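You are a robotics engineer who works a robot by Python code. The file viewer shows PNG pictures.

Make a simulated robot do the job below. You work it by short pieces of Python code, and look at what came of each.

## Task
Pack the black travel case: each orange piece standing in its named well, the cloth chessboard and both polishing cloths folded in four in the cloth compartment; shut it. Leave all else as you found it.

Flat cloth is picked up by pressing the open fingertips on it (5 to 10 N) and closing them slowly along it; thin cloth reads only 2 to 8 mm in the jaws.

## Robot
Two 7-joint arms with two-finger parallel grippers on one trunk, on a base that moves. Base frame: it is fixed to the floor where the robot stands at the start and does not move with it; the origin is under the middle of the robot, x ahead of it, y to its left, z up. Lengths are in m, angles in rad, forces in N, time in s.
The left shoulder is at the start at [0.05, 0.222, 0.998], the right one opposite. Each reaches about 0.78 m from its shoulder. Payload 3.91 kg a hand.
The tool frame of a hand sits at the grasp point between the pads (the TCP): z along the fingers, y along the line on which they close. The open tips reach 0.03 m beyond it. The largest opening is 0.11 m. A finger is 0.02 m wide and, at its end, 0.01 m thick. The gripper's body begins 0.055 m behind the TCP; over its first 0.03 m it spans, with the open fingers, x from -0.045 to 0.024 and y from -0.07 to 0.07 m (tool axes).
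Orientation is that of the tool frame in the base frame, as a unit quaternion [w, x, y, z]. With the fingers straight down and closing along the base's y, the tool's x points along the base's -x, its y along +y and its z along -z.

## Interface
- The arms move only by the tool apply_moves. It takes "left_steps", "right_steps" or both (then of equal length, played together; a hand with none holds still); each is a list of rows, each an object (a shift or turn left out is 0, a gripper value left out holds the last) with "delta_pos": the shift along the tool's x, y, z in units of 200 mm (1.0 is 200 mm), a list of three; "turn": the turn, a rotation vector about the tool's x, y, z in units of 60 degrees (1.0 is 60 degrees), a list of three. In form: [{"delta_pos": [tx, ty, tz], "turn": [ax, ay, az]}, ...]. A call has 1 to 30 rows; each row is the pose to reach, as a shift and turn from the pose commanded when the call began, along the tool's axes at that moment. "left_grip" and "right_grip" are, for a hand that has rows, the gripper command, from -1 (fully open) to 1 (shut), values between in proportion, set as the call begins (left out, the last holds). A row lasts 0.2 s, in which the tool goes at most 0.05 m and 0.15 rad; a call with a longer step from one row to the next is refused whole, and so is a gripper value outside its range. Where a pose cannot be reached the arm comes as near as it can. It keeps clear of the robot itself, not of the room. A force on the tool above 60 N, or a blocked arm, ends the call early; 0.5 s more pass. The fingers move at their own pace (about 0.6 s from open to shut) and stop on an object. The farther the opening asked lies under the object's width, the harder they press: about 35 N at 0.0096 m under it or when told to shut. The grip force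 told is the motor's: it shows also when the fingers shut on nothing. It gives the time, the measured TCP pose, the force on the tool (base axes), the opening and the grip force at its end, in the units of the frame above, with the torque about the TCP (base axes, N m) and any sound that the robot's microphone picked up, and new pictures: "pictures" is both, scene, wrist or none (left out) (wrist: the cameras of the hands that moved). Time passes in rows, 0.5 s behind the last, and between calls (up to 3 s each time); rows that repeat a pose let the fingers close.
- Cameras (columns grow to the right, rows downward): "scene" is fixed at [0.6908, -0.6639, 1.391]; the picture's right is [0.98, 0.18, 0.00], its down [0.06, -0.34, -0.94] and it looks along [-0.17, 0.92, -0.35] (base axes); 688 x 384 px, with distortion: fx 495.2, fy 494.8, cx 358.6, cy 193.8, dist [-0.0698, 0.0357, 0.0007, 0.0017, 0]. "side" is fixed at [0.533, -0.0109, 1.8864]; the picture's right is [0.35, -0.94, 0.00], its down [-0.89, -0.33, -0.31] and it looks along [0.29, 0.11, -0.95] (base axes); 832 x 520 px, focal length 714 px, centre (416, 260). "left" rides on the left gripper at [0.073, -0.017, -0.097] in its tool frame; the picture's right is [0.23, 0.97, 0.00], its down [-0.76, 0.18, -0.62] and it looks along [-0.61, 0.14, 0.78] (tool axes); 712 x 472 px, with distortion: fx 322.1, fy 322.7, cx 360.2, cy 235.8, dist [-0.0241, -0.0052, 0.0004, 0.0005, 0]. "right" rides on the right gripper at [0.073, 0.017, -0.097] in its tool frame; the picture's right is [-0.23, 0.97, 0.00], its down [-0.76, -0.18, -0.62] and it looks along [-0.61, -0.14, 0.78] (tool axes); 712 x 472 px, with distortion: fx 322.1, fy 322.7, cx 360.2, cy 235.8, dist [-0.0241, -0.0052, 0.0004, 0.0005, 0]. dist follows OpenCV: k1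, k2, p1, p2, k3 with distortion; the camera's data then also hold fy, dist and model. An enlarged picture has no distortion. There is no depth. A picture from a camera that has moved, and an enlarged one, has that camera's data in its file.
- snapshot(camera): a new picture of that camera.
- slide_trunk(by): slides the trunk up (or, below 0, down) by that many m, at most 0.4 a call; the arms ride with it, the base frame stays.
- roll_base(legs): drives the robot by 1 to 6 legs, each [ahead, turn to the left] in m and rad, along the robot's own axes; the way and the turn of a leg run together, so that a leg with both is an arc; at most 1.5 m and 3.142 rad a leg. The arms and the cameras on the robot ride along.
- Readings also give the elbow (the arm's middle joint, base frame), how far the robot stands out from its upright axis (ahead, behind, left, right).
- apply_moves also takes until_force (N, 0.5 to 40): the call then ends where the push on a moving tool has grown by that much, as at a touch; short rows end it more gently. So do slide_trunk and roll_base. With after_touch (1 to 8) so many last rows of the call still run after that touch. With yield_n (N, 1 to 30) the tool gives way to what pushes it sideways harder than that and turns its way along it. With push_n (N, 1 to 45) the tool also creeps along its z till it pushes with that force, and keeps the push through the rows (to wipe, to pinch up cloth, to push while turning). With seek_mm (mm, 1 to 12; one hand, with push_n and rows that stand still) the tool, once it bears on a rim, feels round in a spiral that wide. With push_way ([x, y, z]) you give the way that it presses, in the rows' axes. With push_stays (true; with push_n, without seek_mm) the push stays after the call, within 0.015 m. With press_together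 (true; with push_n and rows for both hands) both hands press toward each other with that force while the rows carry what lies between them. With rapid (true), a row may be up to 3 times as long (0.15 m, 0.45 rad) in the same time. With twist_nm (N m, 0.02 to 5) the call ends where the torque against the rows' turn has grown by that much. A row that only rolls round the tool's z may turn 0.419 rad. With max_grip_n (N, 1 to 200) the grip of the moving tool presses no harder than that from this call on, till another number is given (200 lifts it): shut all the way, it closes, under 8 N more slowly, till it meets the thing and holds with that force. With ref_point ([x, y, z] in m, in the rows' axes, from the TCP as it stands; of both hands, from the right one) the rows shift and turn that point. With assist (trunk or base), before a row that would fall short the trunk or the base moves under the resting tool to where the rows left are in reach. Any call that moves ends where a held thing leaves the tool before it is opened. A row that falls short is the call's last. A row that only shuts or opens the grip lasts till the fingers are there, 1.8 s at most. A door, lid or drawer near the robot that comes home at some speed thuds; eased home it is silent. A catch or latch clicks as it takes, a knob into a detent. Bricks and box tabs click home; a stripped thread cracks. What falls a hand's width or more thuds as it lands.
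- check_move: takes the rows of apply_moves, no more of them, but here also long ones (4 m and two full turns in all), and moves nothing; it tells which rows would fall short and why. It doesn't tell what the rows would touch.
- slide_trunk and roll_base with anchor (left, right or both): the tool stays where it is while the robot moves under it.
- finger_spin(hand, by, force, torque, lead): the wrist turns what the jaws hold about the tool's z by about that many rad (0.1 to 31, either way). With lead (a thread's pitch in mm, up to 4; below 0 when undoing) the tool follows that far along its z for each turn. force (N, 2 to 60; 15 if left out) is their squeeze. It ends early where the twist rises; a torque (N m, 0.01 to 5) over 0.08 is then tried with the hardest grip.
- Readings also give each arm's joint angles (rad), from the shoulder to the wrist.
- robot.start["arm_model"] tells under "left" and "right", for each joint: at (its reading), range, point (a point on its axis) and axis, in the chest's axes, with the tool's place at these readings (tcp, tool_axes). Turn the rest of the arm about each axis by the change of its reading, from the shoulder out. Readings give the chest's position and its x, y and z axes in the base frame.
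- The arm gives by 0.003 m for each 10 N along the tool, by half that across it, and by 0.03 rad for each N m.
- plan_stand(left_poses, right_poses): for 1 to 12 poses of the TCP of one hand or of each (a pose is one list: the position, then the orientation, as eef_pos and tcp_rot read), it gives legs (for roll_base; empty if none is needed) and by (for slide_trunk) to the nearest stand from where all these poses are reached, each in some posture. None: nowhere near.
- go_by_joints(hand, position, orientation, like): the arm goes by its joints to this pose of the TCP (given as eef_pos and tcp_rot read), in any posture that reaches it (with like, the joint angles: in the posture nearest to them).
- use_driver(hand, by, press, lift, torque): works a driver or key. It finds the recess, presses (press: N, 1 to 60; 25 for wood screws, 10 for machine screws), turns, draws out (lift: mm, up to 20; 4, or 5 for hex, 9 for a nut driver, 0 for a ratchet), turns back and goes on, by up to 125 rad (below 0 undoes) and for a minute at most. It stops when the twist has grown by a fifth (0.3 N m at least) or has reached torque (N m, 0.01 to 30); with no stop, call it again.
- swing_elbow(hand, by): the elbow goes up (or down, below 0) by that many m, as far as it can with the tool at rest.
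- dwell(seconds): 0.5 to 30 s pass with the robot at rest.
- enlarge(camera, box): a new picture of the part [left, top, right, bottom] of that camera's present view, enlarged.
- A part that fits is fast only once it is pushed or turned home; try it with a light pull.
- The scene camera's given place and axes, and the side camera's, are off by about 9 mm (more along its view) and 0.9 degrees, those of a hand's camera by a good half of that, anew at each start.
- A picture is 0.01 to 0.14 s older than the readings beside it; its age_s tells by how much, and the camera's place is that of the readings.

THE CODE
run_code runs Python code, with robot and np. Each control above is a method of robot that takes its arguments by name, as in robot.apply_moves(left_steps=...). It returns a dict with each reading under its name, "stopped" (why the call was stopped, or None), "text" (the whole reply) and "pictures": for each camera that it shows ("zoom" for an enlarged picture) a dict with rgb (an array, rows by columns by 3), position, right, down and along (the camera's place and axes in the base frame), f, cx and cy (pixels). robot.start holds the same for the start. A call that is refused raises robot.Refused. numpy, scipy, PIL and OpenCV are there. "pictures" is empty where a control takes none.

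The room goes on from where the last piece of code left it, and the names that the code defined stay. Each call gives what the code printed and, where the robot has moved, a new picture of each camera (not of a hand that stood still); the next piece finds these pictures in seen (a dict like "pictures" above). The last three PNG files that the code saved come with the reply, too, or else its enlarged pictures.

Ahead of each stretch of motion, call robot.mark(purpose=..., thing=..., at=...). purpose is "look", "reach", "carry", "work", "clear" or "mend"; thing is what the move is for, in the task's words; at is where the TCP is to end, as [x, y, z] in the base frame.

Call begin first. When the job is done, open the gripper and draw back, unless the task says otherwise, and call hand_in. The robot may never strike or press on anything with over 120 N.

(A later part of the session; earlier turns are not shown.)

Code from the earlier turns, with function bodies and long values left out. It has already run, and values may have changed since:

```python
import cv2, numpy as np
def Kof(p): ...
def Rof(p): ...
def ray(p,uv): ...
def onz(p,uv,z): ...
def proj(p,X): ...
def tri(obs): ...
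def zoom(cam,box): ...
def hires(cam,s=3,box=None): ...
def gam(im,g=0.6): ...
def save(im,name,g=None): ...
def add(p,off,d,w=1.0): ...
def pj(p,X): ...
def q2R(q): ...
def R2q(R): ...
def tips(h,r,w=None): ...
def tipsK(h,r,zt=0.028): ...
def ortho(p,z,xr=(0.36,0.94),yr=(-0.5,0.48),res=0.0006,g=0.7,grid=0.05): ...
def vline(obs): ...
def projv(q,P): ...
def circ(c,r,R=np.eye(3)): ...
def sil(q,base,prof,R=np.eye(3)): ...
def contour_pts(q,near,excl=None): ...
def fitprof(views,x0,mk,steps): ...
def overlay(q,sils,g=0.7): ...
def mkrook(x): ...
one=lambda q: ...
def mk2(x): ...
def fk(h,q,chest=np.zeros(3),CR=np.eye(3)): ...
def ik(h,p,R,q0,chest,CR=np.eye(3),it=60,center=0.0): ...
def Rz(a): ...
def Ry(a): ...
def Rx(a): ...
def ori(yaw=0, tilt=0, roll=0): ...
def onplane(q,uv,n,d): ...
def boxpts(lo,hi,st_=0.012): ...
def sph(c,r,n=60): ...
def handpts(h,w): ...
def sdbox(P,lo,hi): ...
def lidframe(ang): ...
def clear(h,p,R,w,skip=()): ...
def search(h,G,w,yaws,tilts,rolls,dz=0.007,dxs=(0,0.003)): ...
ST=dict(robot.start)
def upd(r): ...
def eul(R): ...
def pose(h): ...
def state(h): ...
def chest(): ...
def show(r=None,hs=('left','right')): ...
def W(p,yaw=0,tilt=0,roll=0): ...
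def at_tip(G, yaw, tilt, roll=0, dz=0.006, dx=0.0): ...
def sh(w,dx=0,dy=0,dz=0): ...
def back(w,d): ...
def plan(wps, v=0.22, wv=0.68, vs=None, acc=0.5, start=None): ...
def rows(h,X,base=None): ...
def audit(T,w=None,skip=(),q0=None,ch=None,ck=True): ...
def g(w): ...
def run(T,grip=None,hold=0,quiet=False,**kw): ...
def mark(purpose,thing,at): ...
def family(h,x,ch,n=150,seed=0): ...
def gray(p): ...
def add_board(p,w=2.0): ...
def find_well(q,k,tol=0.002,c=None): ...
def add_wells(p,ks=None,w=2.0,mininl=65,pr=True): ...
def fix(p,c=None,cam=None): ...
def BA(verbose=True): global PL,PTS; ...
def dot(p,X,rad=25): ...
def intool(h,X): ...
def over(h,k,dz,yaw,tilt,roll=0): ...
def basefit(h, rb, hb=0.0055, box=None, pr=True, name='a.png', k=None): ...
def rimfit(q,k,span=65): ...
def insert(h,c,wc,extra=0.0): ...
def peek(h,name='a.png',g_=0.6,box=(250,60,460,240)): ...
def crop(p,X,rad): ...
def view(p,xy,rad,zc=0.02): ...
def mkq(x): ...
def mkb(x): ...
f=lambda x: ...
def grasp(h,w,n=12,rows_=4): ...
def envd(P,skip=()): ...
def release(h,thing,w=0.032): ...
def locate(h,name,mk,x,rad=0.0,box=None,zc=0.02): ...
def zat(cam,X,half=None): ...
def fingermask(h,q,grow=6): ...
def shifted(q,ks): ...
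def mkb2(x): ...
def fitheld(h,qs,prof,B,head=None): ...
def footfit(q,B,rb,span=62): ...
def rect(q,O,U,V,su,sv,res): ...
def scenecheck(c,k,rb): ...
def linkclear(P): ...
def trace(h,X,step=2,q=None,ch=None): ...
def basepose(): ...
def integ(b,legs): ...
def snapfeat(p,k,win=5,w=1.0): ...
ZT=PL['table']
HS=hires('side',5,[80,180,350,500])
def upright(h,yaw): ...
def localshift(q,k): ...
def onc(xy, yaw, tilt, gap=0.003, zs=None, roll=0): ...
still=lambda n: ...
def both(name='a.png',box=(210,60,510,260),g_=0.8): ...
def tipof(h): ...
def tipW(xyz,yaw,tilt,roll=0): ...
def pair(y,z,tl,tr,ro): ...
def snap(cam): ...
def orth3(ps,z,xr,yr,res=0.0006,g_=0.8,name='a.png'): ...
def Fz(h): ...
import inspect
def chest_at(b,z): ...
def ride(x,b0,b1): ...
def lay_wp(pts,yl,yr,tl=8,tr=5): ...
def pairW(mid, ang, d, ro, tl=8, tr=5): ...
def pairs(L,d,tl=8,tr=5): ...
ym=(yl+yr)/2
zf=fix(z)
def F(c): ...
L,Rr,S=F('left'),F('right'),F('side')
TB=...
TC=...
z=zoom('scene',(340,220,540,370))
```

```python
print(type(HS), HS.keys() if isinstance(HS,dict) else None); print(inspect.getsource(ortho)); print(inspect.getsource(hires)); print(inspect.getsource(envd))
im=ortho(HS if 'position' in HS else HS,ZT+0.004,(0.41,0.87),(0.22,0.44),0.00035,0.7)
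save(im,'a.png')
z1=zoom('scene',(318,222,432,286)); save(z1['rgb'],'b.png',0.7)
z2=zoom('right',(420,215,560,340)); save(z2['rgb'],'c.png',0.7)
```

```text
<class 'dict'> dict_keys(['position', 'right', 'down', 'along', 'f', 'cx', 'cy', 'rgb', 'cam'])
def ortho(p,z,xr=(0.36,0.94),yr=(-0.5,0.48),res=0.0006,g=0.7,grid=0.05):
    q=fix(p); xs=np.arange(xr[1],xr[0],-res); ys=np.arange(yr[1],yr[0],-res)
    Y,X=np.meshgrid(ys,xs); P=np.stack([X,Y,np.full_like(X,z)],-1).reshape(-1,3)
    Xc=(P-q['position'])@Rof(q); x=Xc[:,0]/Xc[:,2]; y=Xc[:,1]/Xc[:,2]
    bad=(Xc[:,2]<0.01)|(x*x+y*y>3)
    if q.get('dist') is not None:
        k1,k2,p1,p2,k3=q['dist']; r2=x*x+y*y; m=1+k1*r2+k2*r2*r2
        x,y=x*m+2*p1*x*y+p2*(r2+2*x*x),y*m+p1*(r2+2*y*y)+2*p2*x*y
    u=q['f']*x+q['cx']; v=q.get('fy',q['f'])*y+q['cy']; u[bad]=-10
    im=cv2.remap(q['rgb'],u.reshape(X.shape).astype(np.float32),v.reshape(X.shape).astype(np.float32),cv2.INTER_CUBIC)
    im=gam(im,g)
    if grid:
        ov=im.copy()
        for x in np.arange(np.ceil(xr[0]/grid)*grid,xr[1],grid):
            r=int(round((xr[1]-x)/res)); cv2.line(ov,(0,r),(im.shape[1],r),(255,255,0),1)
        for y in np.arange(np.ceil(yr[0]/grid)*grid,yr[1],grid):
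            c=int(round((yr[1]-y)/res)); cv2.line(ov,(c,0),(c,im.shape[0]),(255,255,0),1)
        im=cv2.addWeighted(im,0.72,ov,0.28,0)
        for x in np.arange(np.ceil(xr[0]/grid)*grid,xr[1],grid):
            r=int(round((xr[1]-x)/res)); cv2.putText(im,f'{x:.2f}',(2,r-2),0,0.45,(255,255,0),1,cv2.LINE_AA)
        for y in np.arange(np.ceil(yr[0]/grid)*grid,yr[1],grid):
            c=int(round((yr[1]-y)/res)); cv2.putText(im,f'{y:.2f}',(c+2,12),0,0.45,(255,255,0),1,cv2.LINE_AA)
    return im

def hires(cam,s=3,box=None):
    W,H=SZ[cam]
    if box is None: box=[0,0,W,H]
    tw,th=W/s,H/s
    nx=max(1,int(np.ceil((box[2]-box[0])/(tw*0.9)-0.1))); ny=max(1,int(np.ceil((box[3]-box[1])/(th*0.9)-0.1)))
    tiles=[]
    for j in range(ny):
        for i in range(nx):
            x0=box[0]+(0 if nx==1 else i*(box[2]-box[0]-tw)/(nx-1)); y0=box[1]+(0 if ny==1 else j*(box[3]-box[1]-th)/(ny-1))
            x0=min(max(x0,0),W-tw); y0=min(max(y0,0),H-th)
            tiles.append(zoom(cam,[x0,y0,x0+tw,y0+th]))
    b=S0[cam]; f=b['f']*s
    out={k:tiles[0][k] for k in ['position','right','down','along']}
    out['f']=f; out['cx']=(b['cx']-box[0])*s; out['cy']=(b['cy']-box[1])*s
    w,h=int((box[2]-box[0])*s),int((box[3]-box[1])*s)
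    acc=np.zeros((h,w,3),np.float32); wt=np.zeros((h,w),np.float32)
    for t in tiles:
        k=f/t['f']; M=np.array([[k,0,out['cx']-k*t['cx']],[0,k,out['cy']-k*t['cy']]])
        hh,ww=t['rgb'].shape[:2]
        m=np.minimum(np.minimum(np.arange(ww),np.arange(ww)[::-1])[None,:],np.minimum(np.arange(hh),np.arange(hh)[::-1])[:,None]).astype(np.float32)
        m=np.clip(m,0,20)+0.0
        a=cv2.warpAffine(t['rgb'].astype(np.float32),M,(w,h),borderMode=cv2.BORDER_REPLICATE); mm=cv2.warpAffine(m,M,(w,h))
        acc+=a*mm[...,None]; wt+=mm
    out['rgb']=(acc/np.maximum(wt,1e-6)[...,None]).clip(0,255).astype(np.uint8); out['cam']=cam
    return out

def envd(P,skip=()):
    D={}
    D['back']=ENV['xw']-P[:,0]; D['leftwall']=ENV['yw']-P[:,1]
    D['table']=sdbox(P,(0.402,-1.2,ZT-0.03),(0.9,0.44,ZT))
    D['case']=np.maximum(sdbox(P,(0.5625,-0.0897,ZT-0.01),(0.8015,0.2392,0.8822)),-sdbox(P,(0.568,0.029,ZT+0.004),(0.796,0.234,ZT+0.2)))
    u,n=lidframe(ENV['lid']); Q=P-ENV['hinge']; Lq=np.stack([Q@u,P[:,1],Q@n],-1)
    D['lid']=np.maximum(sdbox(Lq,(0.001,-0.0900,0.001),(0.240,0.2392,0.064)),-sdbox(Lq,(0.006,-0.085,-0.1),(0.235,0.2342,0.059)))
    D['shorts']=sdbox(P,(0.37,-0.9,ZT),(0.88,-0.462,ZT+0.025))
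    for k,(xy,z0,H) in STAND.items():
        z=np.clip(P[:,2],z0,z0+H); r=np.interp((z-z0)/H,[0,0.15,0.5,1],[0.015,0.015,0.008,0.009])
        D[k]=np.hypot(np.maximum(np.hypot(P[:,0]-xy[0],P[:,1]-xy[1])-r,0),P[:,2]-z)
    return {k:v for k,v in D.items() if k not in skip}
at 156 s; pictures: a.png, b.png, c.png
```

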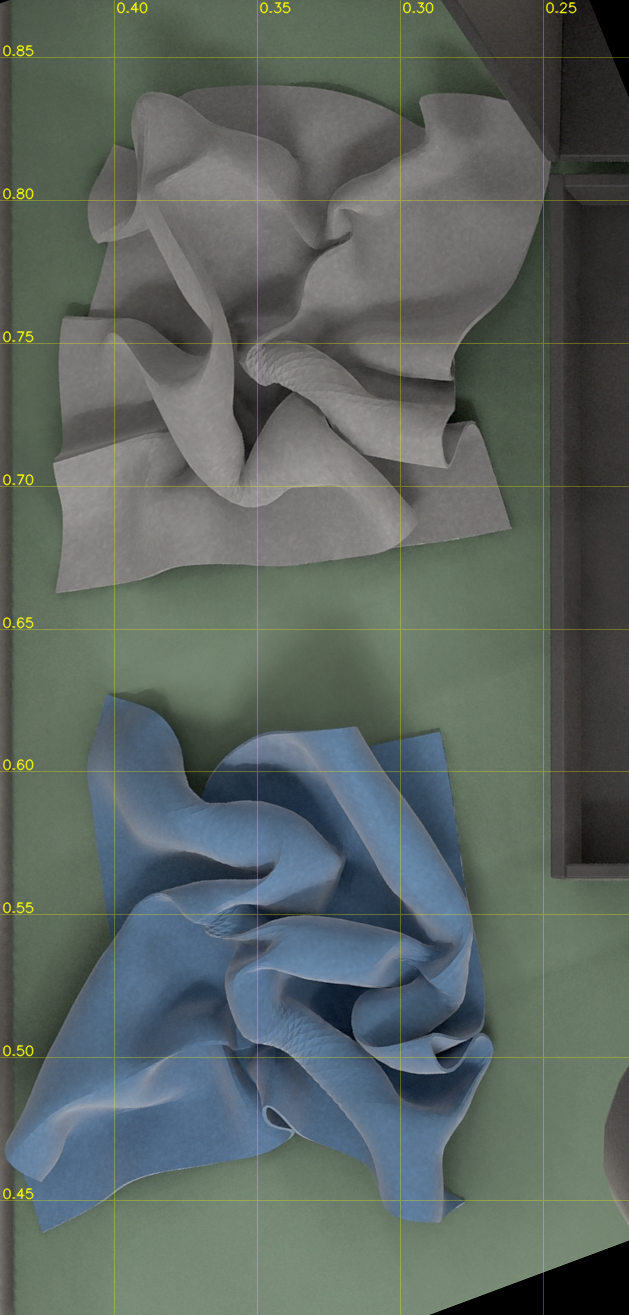

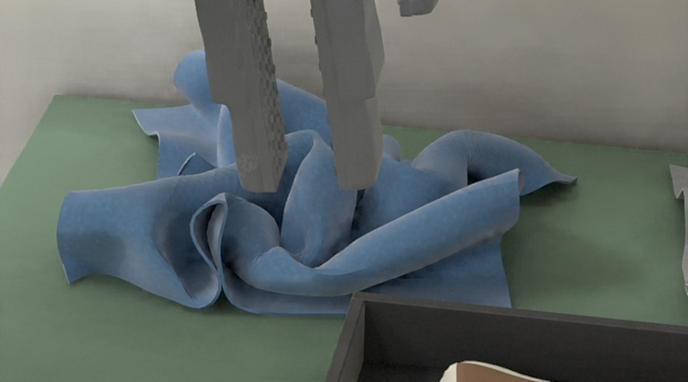

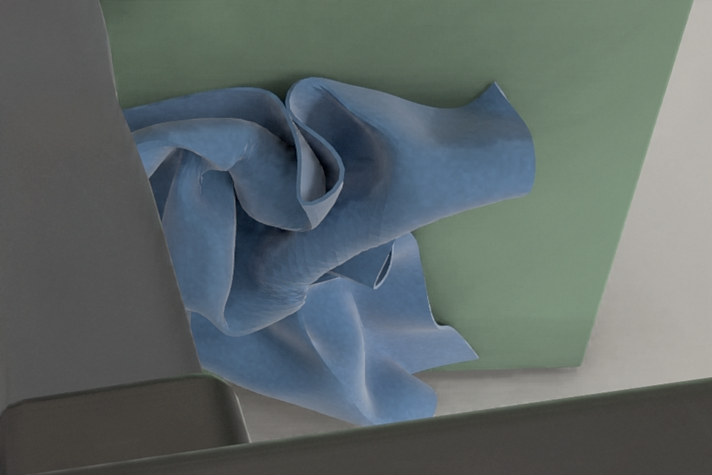

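```python
z1['cam']='scene'; z2['cam']='right'; a,b,H=fix(z1),fix(z2),fix(HS)
def hs(x,y,z=ZT+0.004): return tuple(projv(H,np.array([x,y,z])))
def hp(c,r): return hs(0.87-r*0.00035,0.44-c*0.00035)
print('A tip',tri([(a,(70,283)),(b,(496,82)),(H,hp(464,1203))]))
print('A crest',tri([(a,(66,194)),(b,(531,193)),(H,hp(402,1219))]))
print('A mid',tri([(a,(57,235)),(H,hp(440,1221))]))
print('B',tri([(a,(510,307)),(H,hp(440,730))]),onz(H,hp(440,730),ZT+0.001))
print('roll end top',tri([(a,(519,170)),(H,hp(357,727))]),tri([(a,(518,215)),(H,hp(357,727))]),tri([(a,(519,195)),(H,hp(357,727))]))
print('D',tri([(a,(577,179)),(H,hp(107,695))]))
print('C',tri([(a,(133,111)),(b,(478,358)),(H,hp(43,1232))]))
print('loop',tri([(a,(222,196)),(b,(308,230)),(H,hp(355,1035))]))
print(robot.start['arm_model']['left'])
```

```text
A tip (array([0.4498, 0.2788, 0.8513]), [0.0002, 0.0011, 0.0011])
A crest (array([0.4463, 0.2914, 0.8822]), [0.0009, 0.0017, 0.0008])
A mid (array([0.4441, 0.2818, 0.8695]), [0.0002, 0.0002])
B (array([0.6138, 0.2851, 0.8573]), [0.0005, 0.0005]) [0.6147 0.2869 0.8516]
roll end top (array([0.6122, 0.2991, 0.9057]), [0.0009, 0.0009]) (array([0.613 , 0.3057, 0.8841]), [0.0001, 0.0001]) (array([0.6127, 0.3027, 0.8937]), [0.0004, 0.0004])
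D (array([0.6272, 0.4041, 0.8507]), [0.0001, 0.0001])
C (array([0.4395, 0.4268, 0.851 ]), [0.0003, 0.0013, 0.0011])
loop (array([0.5055, 0.307 , 0.8796]), [0.0038, 0.001, 0.0028])
{'at': [2.42671, 0.20106, -2.36649, 0.57037, 2.46161, -2.01027, 0.2241], 'range': [[-1.15192, 2.96706], [-0.40143, 2.56563], [-2.56563, 2.56563], [0.03491, 2.51327], [-2.86234, 2.86234], [-2.00713, 2.00713], [-3.00197, 3.00197]], 'point': [[0.05, 0.1578, 0.0], [0.05, 0.2222, 0.0], [0.1074, 0.2401, 0.0661], [0.2538, 0.2679, 0.2129], [0.3313, 0.263, 0.2664], [0.504, 0.2234, 0.35], [0.5041, 0.2235, 0.295]], 'axis': [[0.0, -1.0, 0.0], [-0.7551, 0.0, 0.6556], [-0.6424, -0.1996, -0.7399], [0.4349, 0.7, -0.5665], [-0.8814, 0.2022, -0.4268], [-0.2224, -0.975, -0.0028], [-0.002, -0.0024, 1.0]], 'slides': [False, False, False, False, False, False, False], 'tcp': [0.5044, 0.2238, 0.16], 'tool_axes': [[-1.0, 0.0002, -0.002], [0.0002, 1.0, 0.0024], [0.002, 0.0024, -1.0]]}
at 156 s; pictures: none, as the robot has not moved
```

```python
def sim_anchor(hd,q=None,cz=None,b=None,st=None,n=8,pr=True):
    b0=basepose() if b is None else b; cz=chest()[0][2] if cz is None else cz
    q={h:np.array(ST[h+'_joint angles']) for h in('left','right')} if q is None else dict(q)
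    for a in np.linspace(b0[2],hd,n):
        c,CR=chest_at(np.r_[b0[:2],a],cz)
        for h in q:
            s=state(h) if st is None else st[h]; q[h],e=ik(h,s[:3],ori(*s[3:]),q[h],c,CR); P=fk(h,q[h],c,CR)[2]
            if pr: print(round(a,2),h,q[h].round(2),P[3].round(3),round(e,4),linkclear(P))
    return q,(c,CR)
qA,chA=sim_anchor(0.95,n=5)
zc=ZT+0.001
LA=onc([0.472,0.293],-90,-8,0.0,zc); RB=onc([0.594,0.289],90,-3,0.0,zc)
T=plan({'left':[sh(LA,dx=0.02,dy=-0.06,dz=0.13),sh(LA,dx=-0.03,dy=-0.035,dz=0.07)],'right':[sh(RB,dx=0.02,dy=-0.14,dz=0.13),sh(RB,dy=-0.025,dz=0.05)]})
qB=audit(T,w=0.03,skip=('table',),q0=qA,ch=chA,ck=False)
T2=plan({'left':[sh(LA,dy=-0.025,dz=0.025),LA],'right':[RB,sh(RB,dx=0.04,dz=0.01)]},start={h:T[h][-1] for h in T})
audit(T2,w=0.03,skip=('table',),q0=qB,ch=chA,ck=False)
```

```text
0.43 left [ 1.7   0.59 -1.68  1.59  1.73 -1.34 -1.03] [0.292 0.354 1.239] 0.0 ('leftwall', 0.017)
0.43 right [ 1.86  0.27 -1.84  1.69  1.68 -1.3   0.24] [ 0.585 -0.23   1.287] 0.0 ('back', 0.245)
0.56 left [ 1.68  0.38 -1.66  1.43  1.75 -1.35 -1.11] [0.282 0.332 1.238] 0.0001 ('leftwall', 0.039)
0.56 right [ 1.9   0.44 -1.88  1.82  1.66 -1.3   0.33] [ 0.609 -0.225  1.29 ] 0.0001 ('back', 0.221)
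0.69 left [ 1.67  0.17 -1.65  1.25  1.77 -1.37 -1.21] [0.272 0.305 1.235] 0.0001 ('leftwall', 0.066)
0.69 right [ 1.93  0.62 -1.92  1.95  1.63 -1.31  0.41] [ 0.631 -0.219  1.291] 0.0001 ('back', 0.199)
0.82 left [ 1.66 -0.04 -1.63  1.05  1.78 -1.39 -1.33] [0.263 0.272 1.232] 0.0002 ('leftwall', 0.099)
0.82 right [ 1.98  0.8  -1.96  2.08  1.61 -1.34  0.48] [ 0.65  -0.213  1.288] 0.0001 ('back', 0.18)
0.95 left [ 1.64 -0.27 -1.62  0.8   1.79 -1.42 -1.48] [0.258 0.231 1.227] 0.0 ('leftwall', 0.14)
0.95 right [ 2.03  1.   -2.01  2.2   1.57 -1.38  0.53] [ 0.666 -0.208  1.278] 0.0001 ('back', 0.164)
left 8 rows {'f': ('case', 0.1041), 'b': ('leftwall', 0.102), 'arm': ('leftwall', 0.062)} ikerr 0.0 q [ 1.64  0.11 -1.88  1.46  1.55 -1.33 -1.16] elbow [0.177 0.309 1.223]
right 8 rows {'f': ('case', 0.0261), 'b': ('case', 0.1072), 'arm': ('leftwall', 0.12)} ikerr 0.0001 q [ 1.6   0.28 -1.97  1.03  1.81 -1.3   0.08] elbow [0.598 0.    1.208]
hand gap 0.005
left 5 rows {'f': ('case', 0.0644), 'b': ('case', 0.0621), 'arm': ('leftwall', 0.065)} ikerr 0.0001 q [ 1.48 -0.01 -1.94  1.11  1.51 -1.23 -1.35] elbow [0.203 0.288 1.173]
right 5 rows {'f': ('case', 0.0226), 'b': ('case', 0.065), 'arm': ('leftwall', 0.095)} ikerr 0.0001 q [ 1.44  0.1  -1.95  0.52  1.84 -1.32 -0.21] elbow [0.556 0.035 1.162]
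hand gap 0.003
at 156 s; pictures: none, as the robot has not moved
```

```python
wp={'left':[W([0.505,0.22,1.02],-90,0,4),W([0.455,0.245,0.975],-90,-6,0),sh(LA,dx=-0.035,dy=-0.035,dz=0.06)],
    'right':[W([0.60,0.085,1.035],90,4,-4),W([0.612,0.18,0.995],90,1,0),sh(RB,dx=0.002,dy=-0.018,dz=0.035)]}
T=plan(wp,v=0.2); audit(T,w=0.03,skip=('table',),q0=qA,ch=chA,ck=False)
mark('reach','blue polishing cloth',T['right'][-1])
r=upd(robot.roll_base(legs=[[0,0.95-basepose()[2]]],anchor='both')); show(r,('left','right')); print(basepose(),r['text'][:300])
```

```text
left 10 rows {'f': ('case', 0.1036), 'b': ('leftwall', 0.102), 'arm': ('leftwall', 0.06)} ikerr 0.0001 q [ 1.62  0.12 -1.89  1.47  1.52 -1.32 -1.15] elbow [0.174 0.311 1.217]
right 10 rows {'f': ('case', 0.0207), 'b': ('case', 0.0929), 'arm': ('leftwall', 0.113)} ikerr 0.0001 q [ 1.56  0.24 -1.97  0.95  1.81 -1.29  0.05] elbow [0.59  0.008 1.197]
hand gap 0.033
stopped: None t 160.8 []
left [0.5728 0.1887 1.0439] ytr [-90.5   8.3   7.7] w 0.0154 gf 0.1 F [-1.2, -0.9, 2.7] elbow [0.2601, 0.23, 1.225] q [1.635, -0.272, -1.597, 0.792, 1.775, -1.436, -1.48]
right [0.572  0.068  1.0435] ytr [89.9  5.5 -8.2] w 0.0163 gf 0.1 F [-0.3, -1.2, -0.1] elbow [0.666, -0.208, 1.278] q [2.032, 0.997, -2.012, 2.196, 1.571, -1.382, 0.534]
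[ 0.1664 -0.1104  0.9475] time_s: 160.8
left_eef_pos: [0.5728, 0.1887, 1.0439]
left_tcp_rot: [0.098, 0.71, 0.697, -0.004]
left_wrist_force: [-1.2, -0.9, 2.7]
left_torque: [0.27, 0.02, 0.2]
left_grip_width: 0.0154
left_gripper_force: 0.1
left_joint angles: [1.635, -0.272, -1.597, 0.792, 1.775, -1.436, -1.48]
left_elbow: [0.26
at 161 s; pictures: scene, side
```

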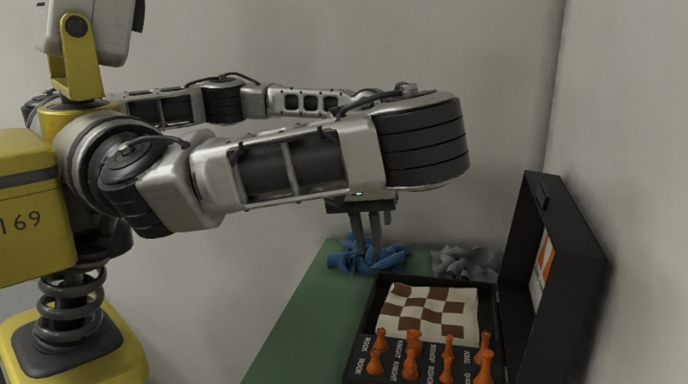

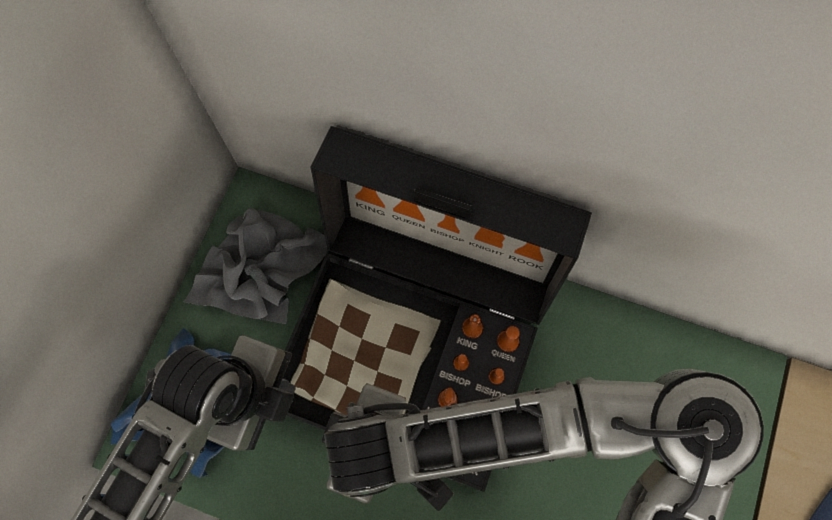

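```python
T=plan(wp,v=0.2); audit(T,w=0.03,skip=('table',))
r=run(T,grip={'left':0.03,'right':0.03},max_grip_n=200)
both()
```

```text
left 10 rows {'f': ('case', 0.1036), 'b': ('leftwall', 0.102), 'arm': ('leftwall', 0.058)} ikerr 0.0001 q [ 1.61  0.13 -1.87  1.48  1.5  -1.33 -1.15] elbow [0.173 0.313 1.212]
right 10 rows {'f': ('case', 0.0207), 'b': ('case', 0.0929), 'arm': ('leftwall', 0.113)} ikerr 0.0001 q [ 1.56  0.24 -1.98  0.95  1.81 -1.29  0.05] elbow [0.59  0.008 1.197]
hand gap 0.033
check: every row is in reach
stopped: None t 163.4 []
left [0.4367 0.2542 0.9424] ytr [-90.  -8.   0.] w 0.0295 gf 0.0 F [-1.8, -0.2, 3.2] elbow [0.172, 0.313, 1.209] q [1.595, 0.133, -1.857, 1.475, 1.492, -1.346, -1.154]
right [0.5952 0.272  0.9171] ytr [90.2 -2.9 -0.2] w 0.0303 gf 0.1 F [-1.8, 0.0, 0.6] elbow [0.591, 0.006, 1.195] q [1.553, 0.246, -1.953, 0.96, 1.785, -1.297, 0.056]
at 163 s; pictures: scene, right, left, side, a.png
```

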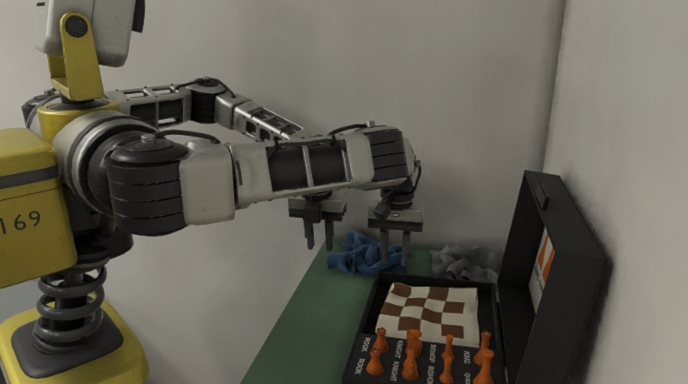

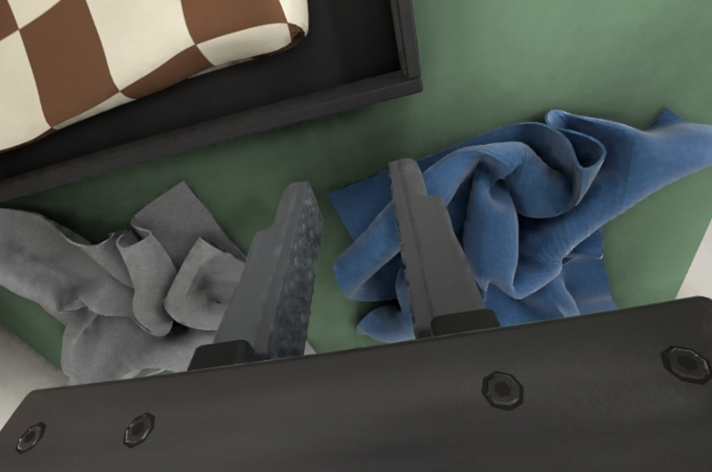

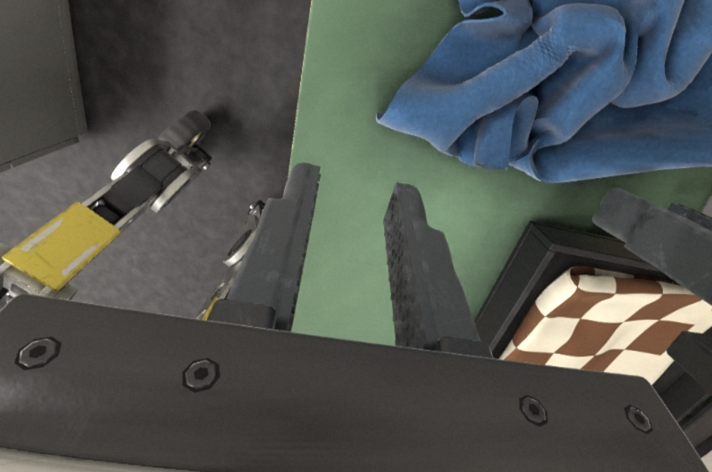

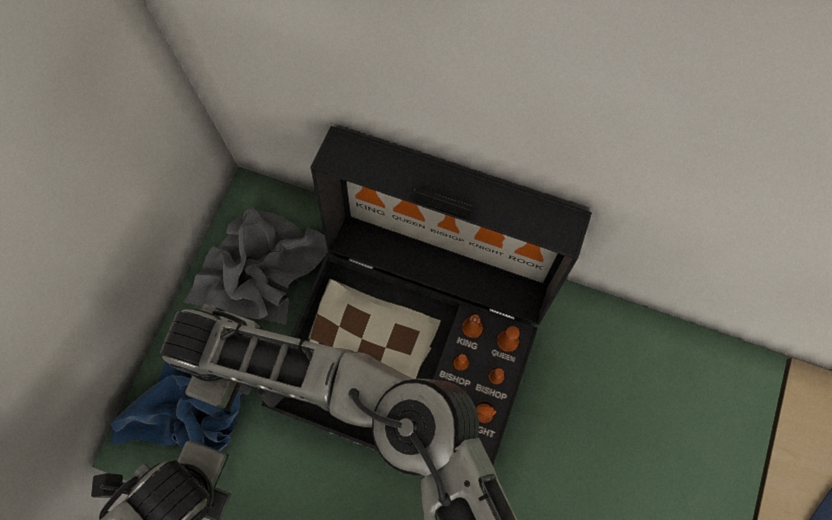

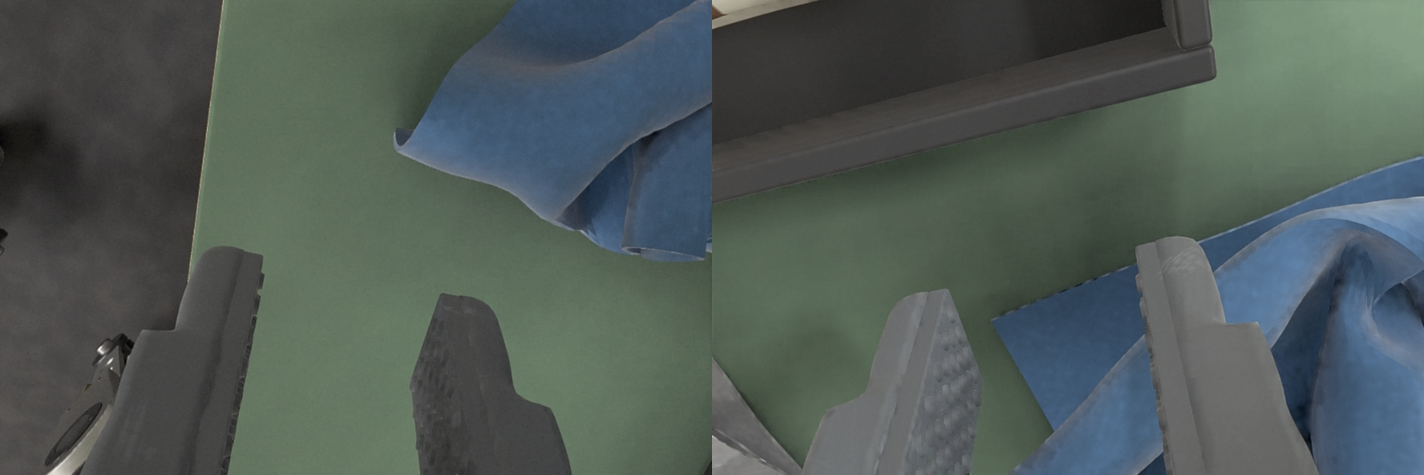

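```python
L,Rr=F('left'),F('right')
for uv in [(328,194),(388,170),(420,158),(500,128),(545,122),(354,240),(666,107)]: print(uv,onz(Rr,uv,ZT+0.001).round(4))
print('roll tip',tri([(Rr,(334,262)),(a,(519,170))]))
zr=zoom('right',(300,80,712,330)); save(zr['rgb'],'a.png',0.6)
zl=zoom('left',(360,0,712,230)); save(zl['rgb'],'b.png',0.6)
```

```text
(328, 194) [0.6154 0.2878 0.8516]
(388, 170) [0.5819 0.2816 0.8516]
(420, 158) [0.5653 0.2789 0.8516]
(500, 128) [0.5268 0.2726 0.8516]
(545, 122) [0.5063 0.2743 0.8516]
(354, 240) [0.6093 0.3202 0.8516]
(666, 107) [0.4515 0.2791 0.8516]
roll tip (array([0.6111, 0.2917, 0.9075]), [0.0031, 0.0031])
at 163 s; pictures: a.png, b.png
```

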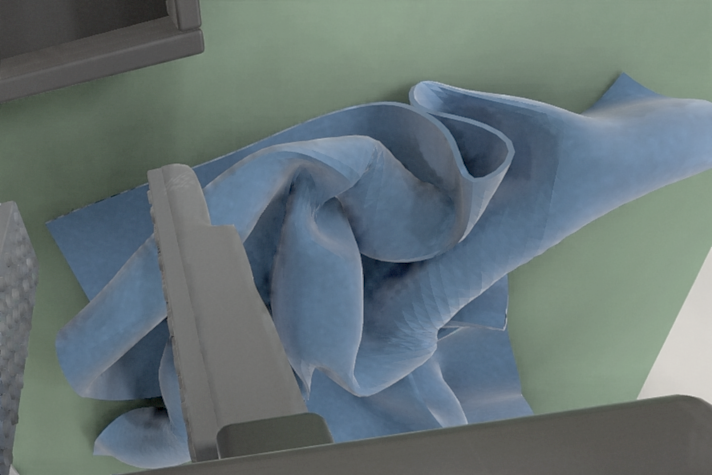

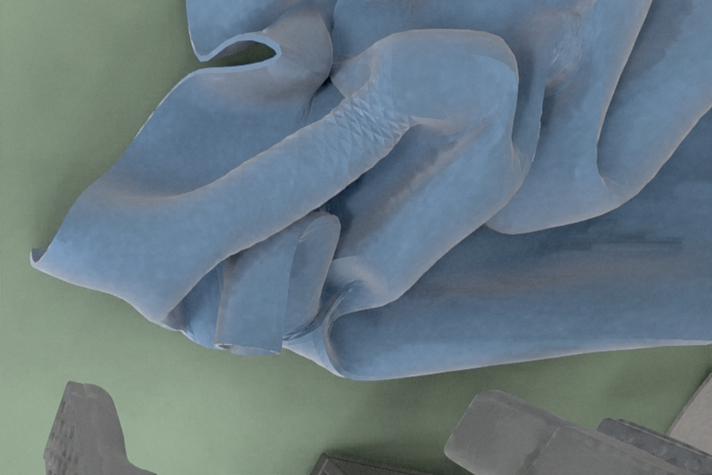

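```python
RB=onc([0.5932,0.2875],99,-3,0.0,ZT+0.001); print(RB)
f0=Fz('right')
T=plan({'right':[sh(RB,dx=0.002,dy=-0.016,dz=0.012),sh(RB,dx=0.001,dy=-0.006,dz=0.004),sh(RB,dz=0.002),sh(RB,dz=-0.0022)]},vs=[0.1,0.04,0.03,0.015])
audit(T,w=0.03,skip=('table',))
mark('reach','blue polishing cloth',RB)
r=run(T,hold=2); print(f0,Fz('right'))
peek('right')
```

```text
[ 0.593   0.2891  0.8821 99.     -3.      0.    ]
right 7 rows {'f': ('case', 0.0184), 'b': ('case', 0.0597), 'arm': ('leftwall', 0.097)} ikerr 0.0001 q [ 1.45  0.13 -1.95  0.74  1.78 -1.27 -0.18] elbow [0.565 0.028 1.165]
check: every row is in reach
stopped: None t 165.3 []
right [0.5935 0.2897 0.882 ] ytr [98.7 -2.8 -0. ] w 0.0303 gf 0.1 F [-0.4, -2.5, 5.0] elbow [0.565, 0.027, 1.164] q [1.449, 0.133, -1.929, 0.738, 1.761, -1.279, -0.178]
0.6 5.0
at 165 s; pictures: scene, right, side, a.png
```

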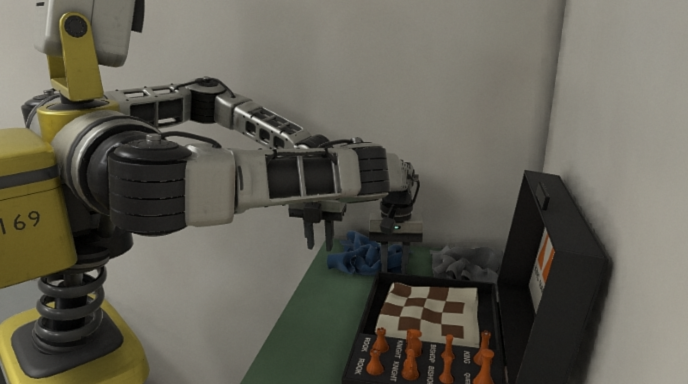

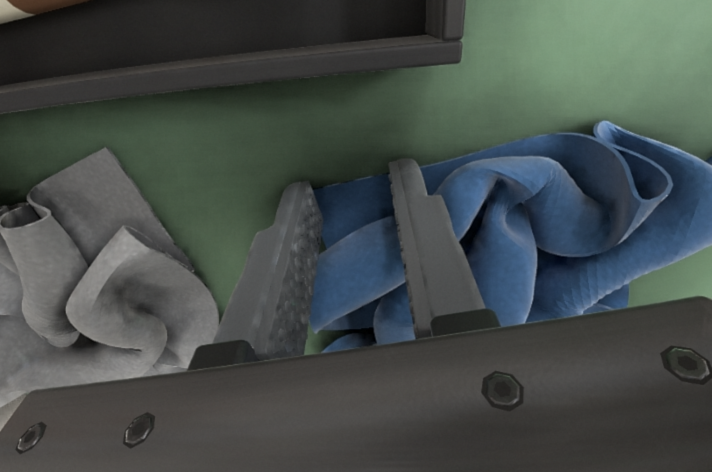

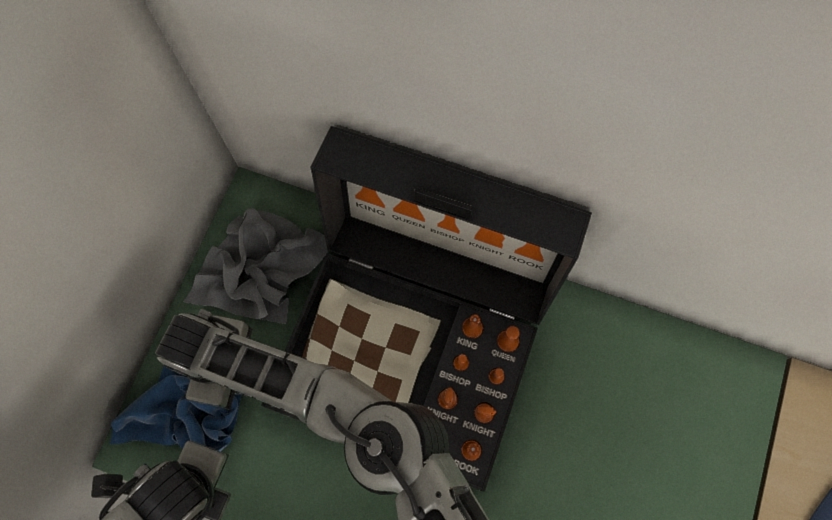

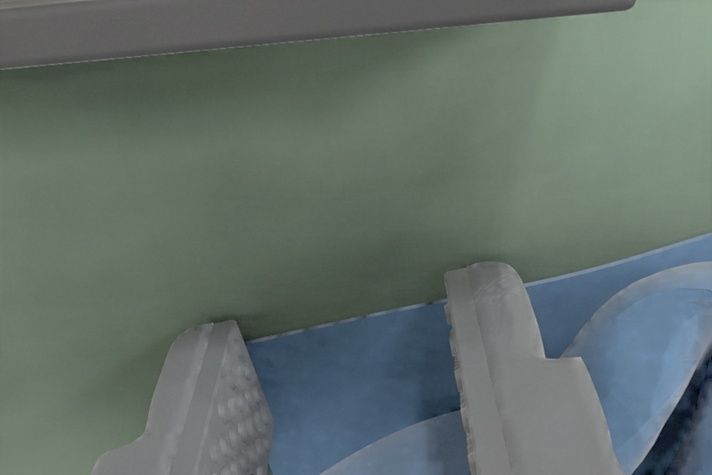

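```python
def pinch_close(hs,dz=0.0006,n=7):
    a={}
    for h in hs:
        d=dz[h] if isinstance(dz,dict) else dz
        a[h+'_steps']=[{'delta_pos':[0,0,d/0.2]}]*n; a[h+'_grip']=1
    r=upd(robot.apply_moves(**a,max_grip_n=25)); show(r,hs); return r
mark('work','blue polishing cloth',RB)
r=pinch_close(('right',),0.0006,6)
peek('right',box=(250,110,490,300))
```

```text
stopped: None t 167.7 []
right [0.5934 0.2903 0.8819] ytr [98.6 -2.7 -0. ] w 0.0019 gf 21.5 F [0.0, 0.3, 5.7] elbow [0.565, 0.027, 1.164] q [1.447, 0.134, -1.927, 0.74, 1.759, -1.278, -0.176]
at 168 s; pictures: scene, right, side, a.png
```

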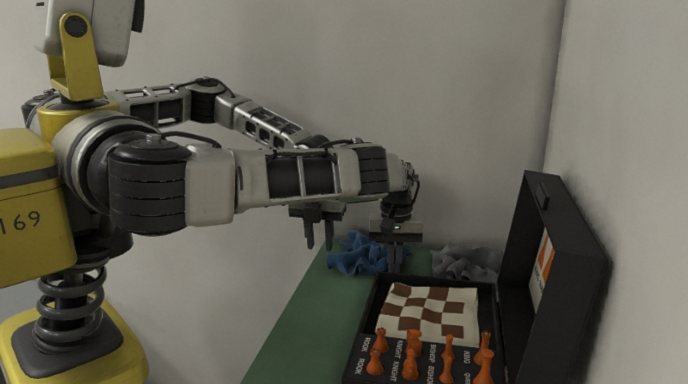

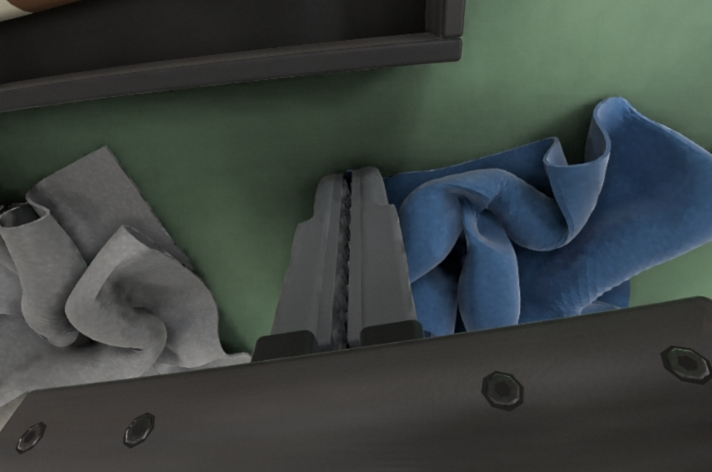

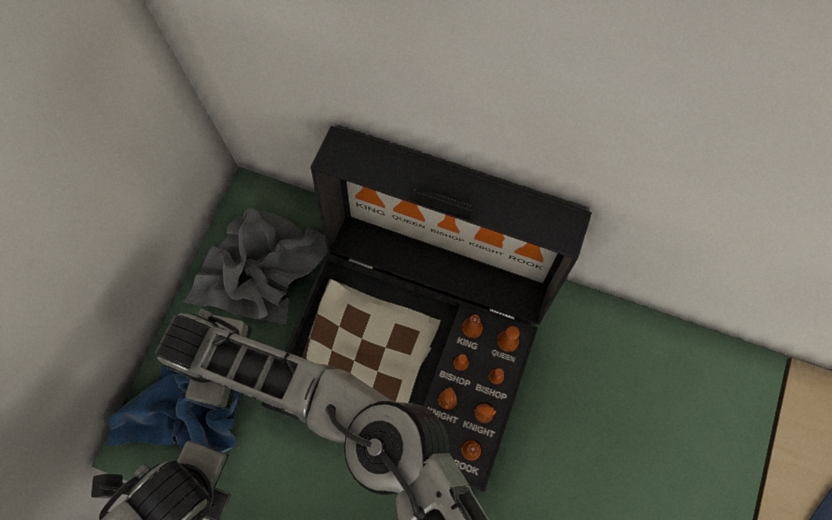

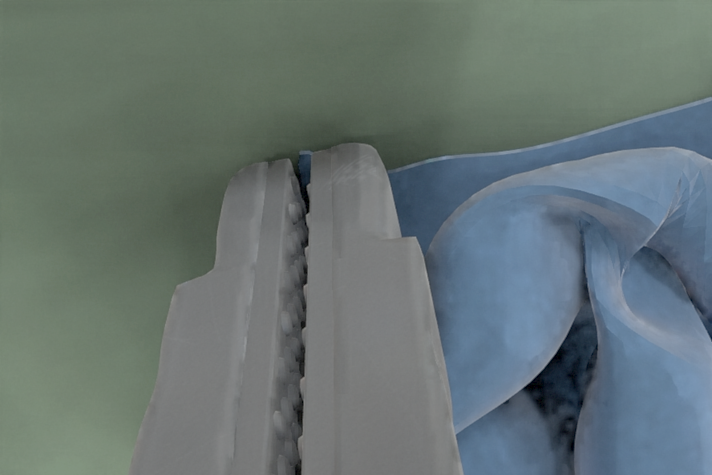

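```python
s=state('right'); T=plan({'right':[W(s[:3]+[0.008,0,0.012],97,-1,0),W(s[:3]+[0.04,-0.004,0.022],92,4,0)]},v=0.08)
audit(T,w=0.003,skip=('table',))
mark('work','blue polishing cloth',T['right'][-1])
r=run(T)
zl=zoom('left',(300,0,652,230)); save(zl['rgb'],'a.png',0.6)
z1=zoom('scene',(318,222,432,286)); save(z1['rgb'],'b.png',0.6)
```

```text
right 4 rows {'f': ('case', 0.0381), 'b': ('case', 0.0701), 'arm': ('leftwall', 0.101)} ikerr 0.0001 q [ 1.49  0.27 -1.9   0.84  1.76 -1.19 -0.11] elbow [ 0.595 -0.     1.178]
check: every row is in reach
stopped: None t 169.0 []
right [0.6342 0.2861 0.9012] ytr [92.3  3.4 -0.1] w 0.0019 gf 22.0 F [-1.9, -2.2, 0.2] elbow [0.593, 0.003, 1.179] q [1.497, 0.26, -1.934, 0.826, 1.791, -1.185, -0.12]
at 169 s; pictures: scene, right, side, a.png, b.png
```

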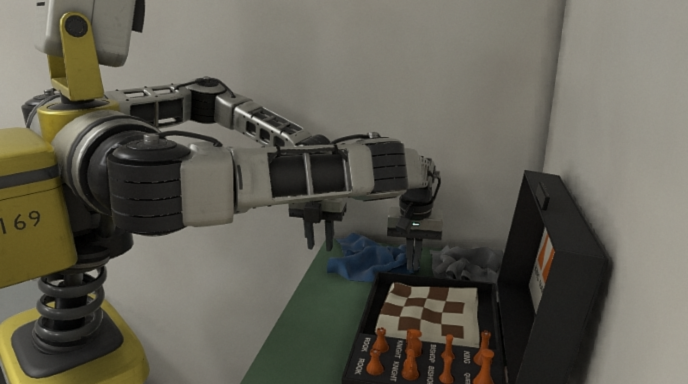

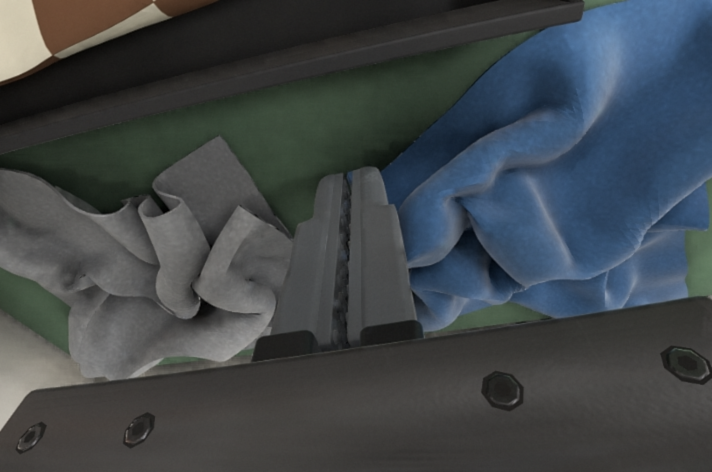

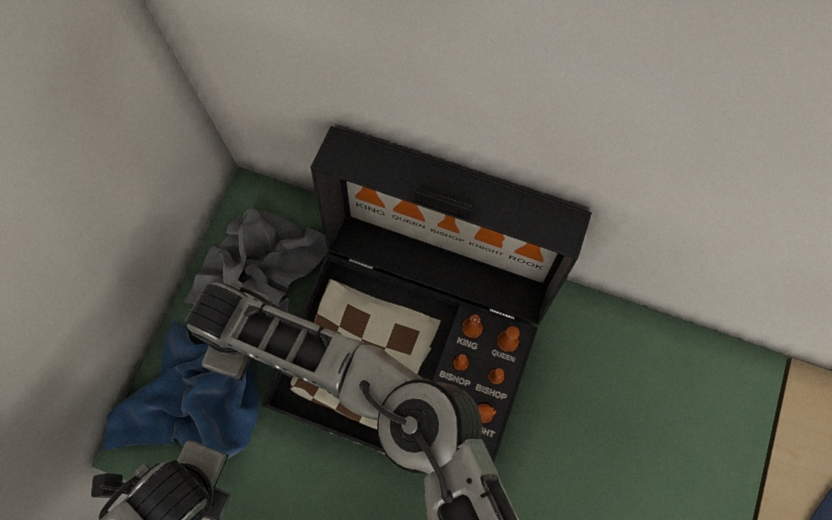

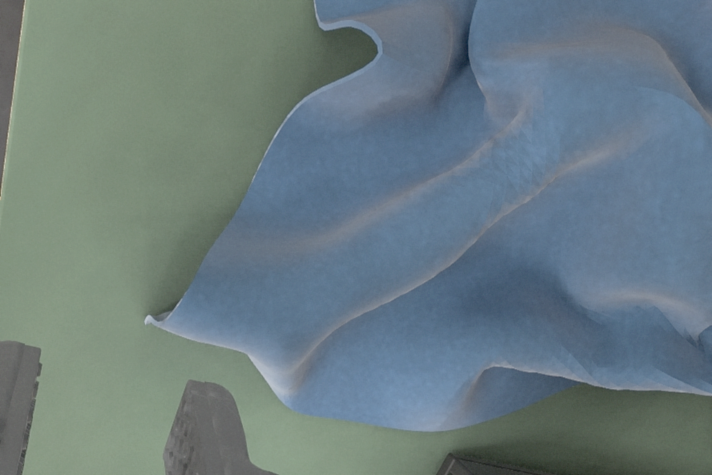

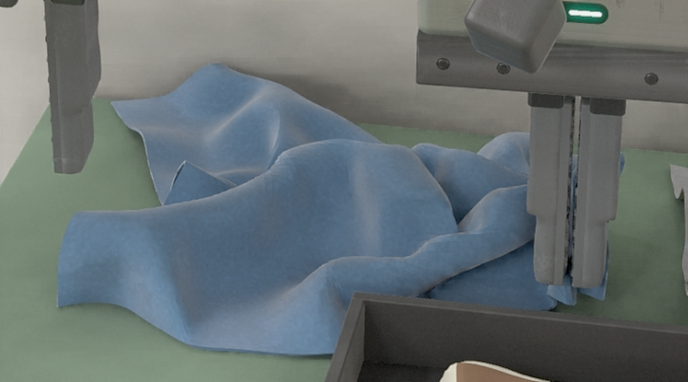

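```python
z1['cam']='scene'; zl['cam']='left'; a,l=fix(z1),fix(zl)
for uv in [(58,307),(190,346),(260,353),(330,355)]: print(uv,onz(a,uv,ZT+0.001).round(4))
for uv in [(295,410),(360,424),(430,431)]: print('L',uv,onz(l,uv,ZT+0.001).round(4))
print('bulge',tri([(a,(58,262)),(l,(146,320))]))
print('edge hump',tri([(a,(100,303)),(l,(247,353))]))
print('crest',tri([(a,(76,213)),(l,(215,245))]),tri([(a,(76,213)),(l,(190,290))]))
print(projv(l,onz(a,(58,307),ZT+0.001)))
z3=zoom('scene',(320,245,377,283)); save(z3['rgb'],'b.png',0.6)
```

```text
(58, 307) [0.4499 0.2606 0.8516]
(190, 346) [0.5031 0.2434 0.8516]
(260, 353) [0.5286 0.2438 0.8516]
(330, 355) [0.5533 0.2476 0.8516]
L (295, 410) [0.5049 0.2424 0.8516]
L (360, 424) [0.5283 0.2422 0.8516]
L (430, 431) [0.553  0.2448 0.8516]
bulge (array([0.448 , 0.2651, 0.8675]), [0.0009, 0.0009])
edge hump (array([0.4735, 0.2577, 0.8596]), [0.0069, 0.0069])
crest (array([0.454 , 0.288 , 0.8774]), [0.0038, 0.0038]) (array([0.4533, 0.278 , 0.8817]), [0.0006, 0.0006])
[147.6578 320.8268]
at 169 s; pictures: b.png
```

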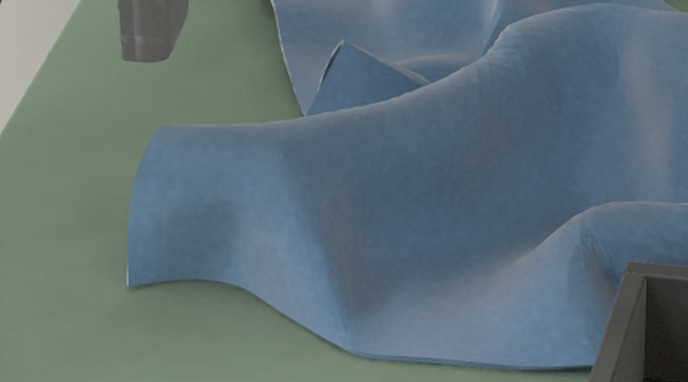

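```python
LA=onc([0.4755,0.2632],-105,1,0.0,ZT+0.001); print(LA)
f0=Fz('left')
T=plan({'left':[sh(LA,dx=-0.012,dy=-0.024,dz=0.034),sh(LA,dx=-0.003,dy=-0.014,dz=0.017),sh(LA,dy=-0.002,dz=0.004),sh(LA,dz=0.001),sh(LA,dz=-0.0024)]},vs=[0.12,0.06,0.04,0.02,0.015])
audit({'left':T['left'],'right':np.array([state('right')]*len(T['left']))},w=0.03,skip=('table',),ck=False)
mark('reach','blue polishing cloth',LA)
r=run(T,hold=2); print(f0,Fz('left'))
peek('left',box=(250,80,490,270))
z3=zoom('scene',(320,245,377,283)); save(z3['rgb'],'b.png',0.6)
```

```text
[   0.4756    0.2637    0.8818 -105.        1.        0.    ]
left 10 rows {'f': ('case', 0.0588), 'b': ('case', 0.0598), 'arm': ('leftwall', 0.057)} ikerr 0.0002 q [ 1.42  0.   -1.84  1.07  1.58 -1.27 -1.69] elbow [0.202 0.287 1.157]
right 10 rows {'f': ('case', 0.037), 'b': ('case', 0.0754), 'arm': ('leftwall', 0.121)} ikerr 0.0 q [ 1.5   0.26 -1.93  0.82  1.79 -1.19 -0.12] elbow [0.593 0.003 1.179]
hand gap 0.029
stopped: None t 171.5 []
left [0.4759 0.2633 0.8817] ytr [-105.2    0.8   -0.1] w 0.0295 gf 0.0 F [-0.5, -0.4, 7.6] elbow [0.202, 0.288, 1.157] q [1.429, 0.002, -1.84, 1.08, 1.585, -1.269, -1.689]
3.2 7.6
at 172 s; pictures: scene, left, side, a.png, b.png
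```

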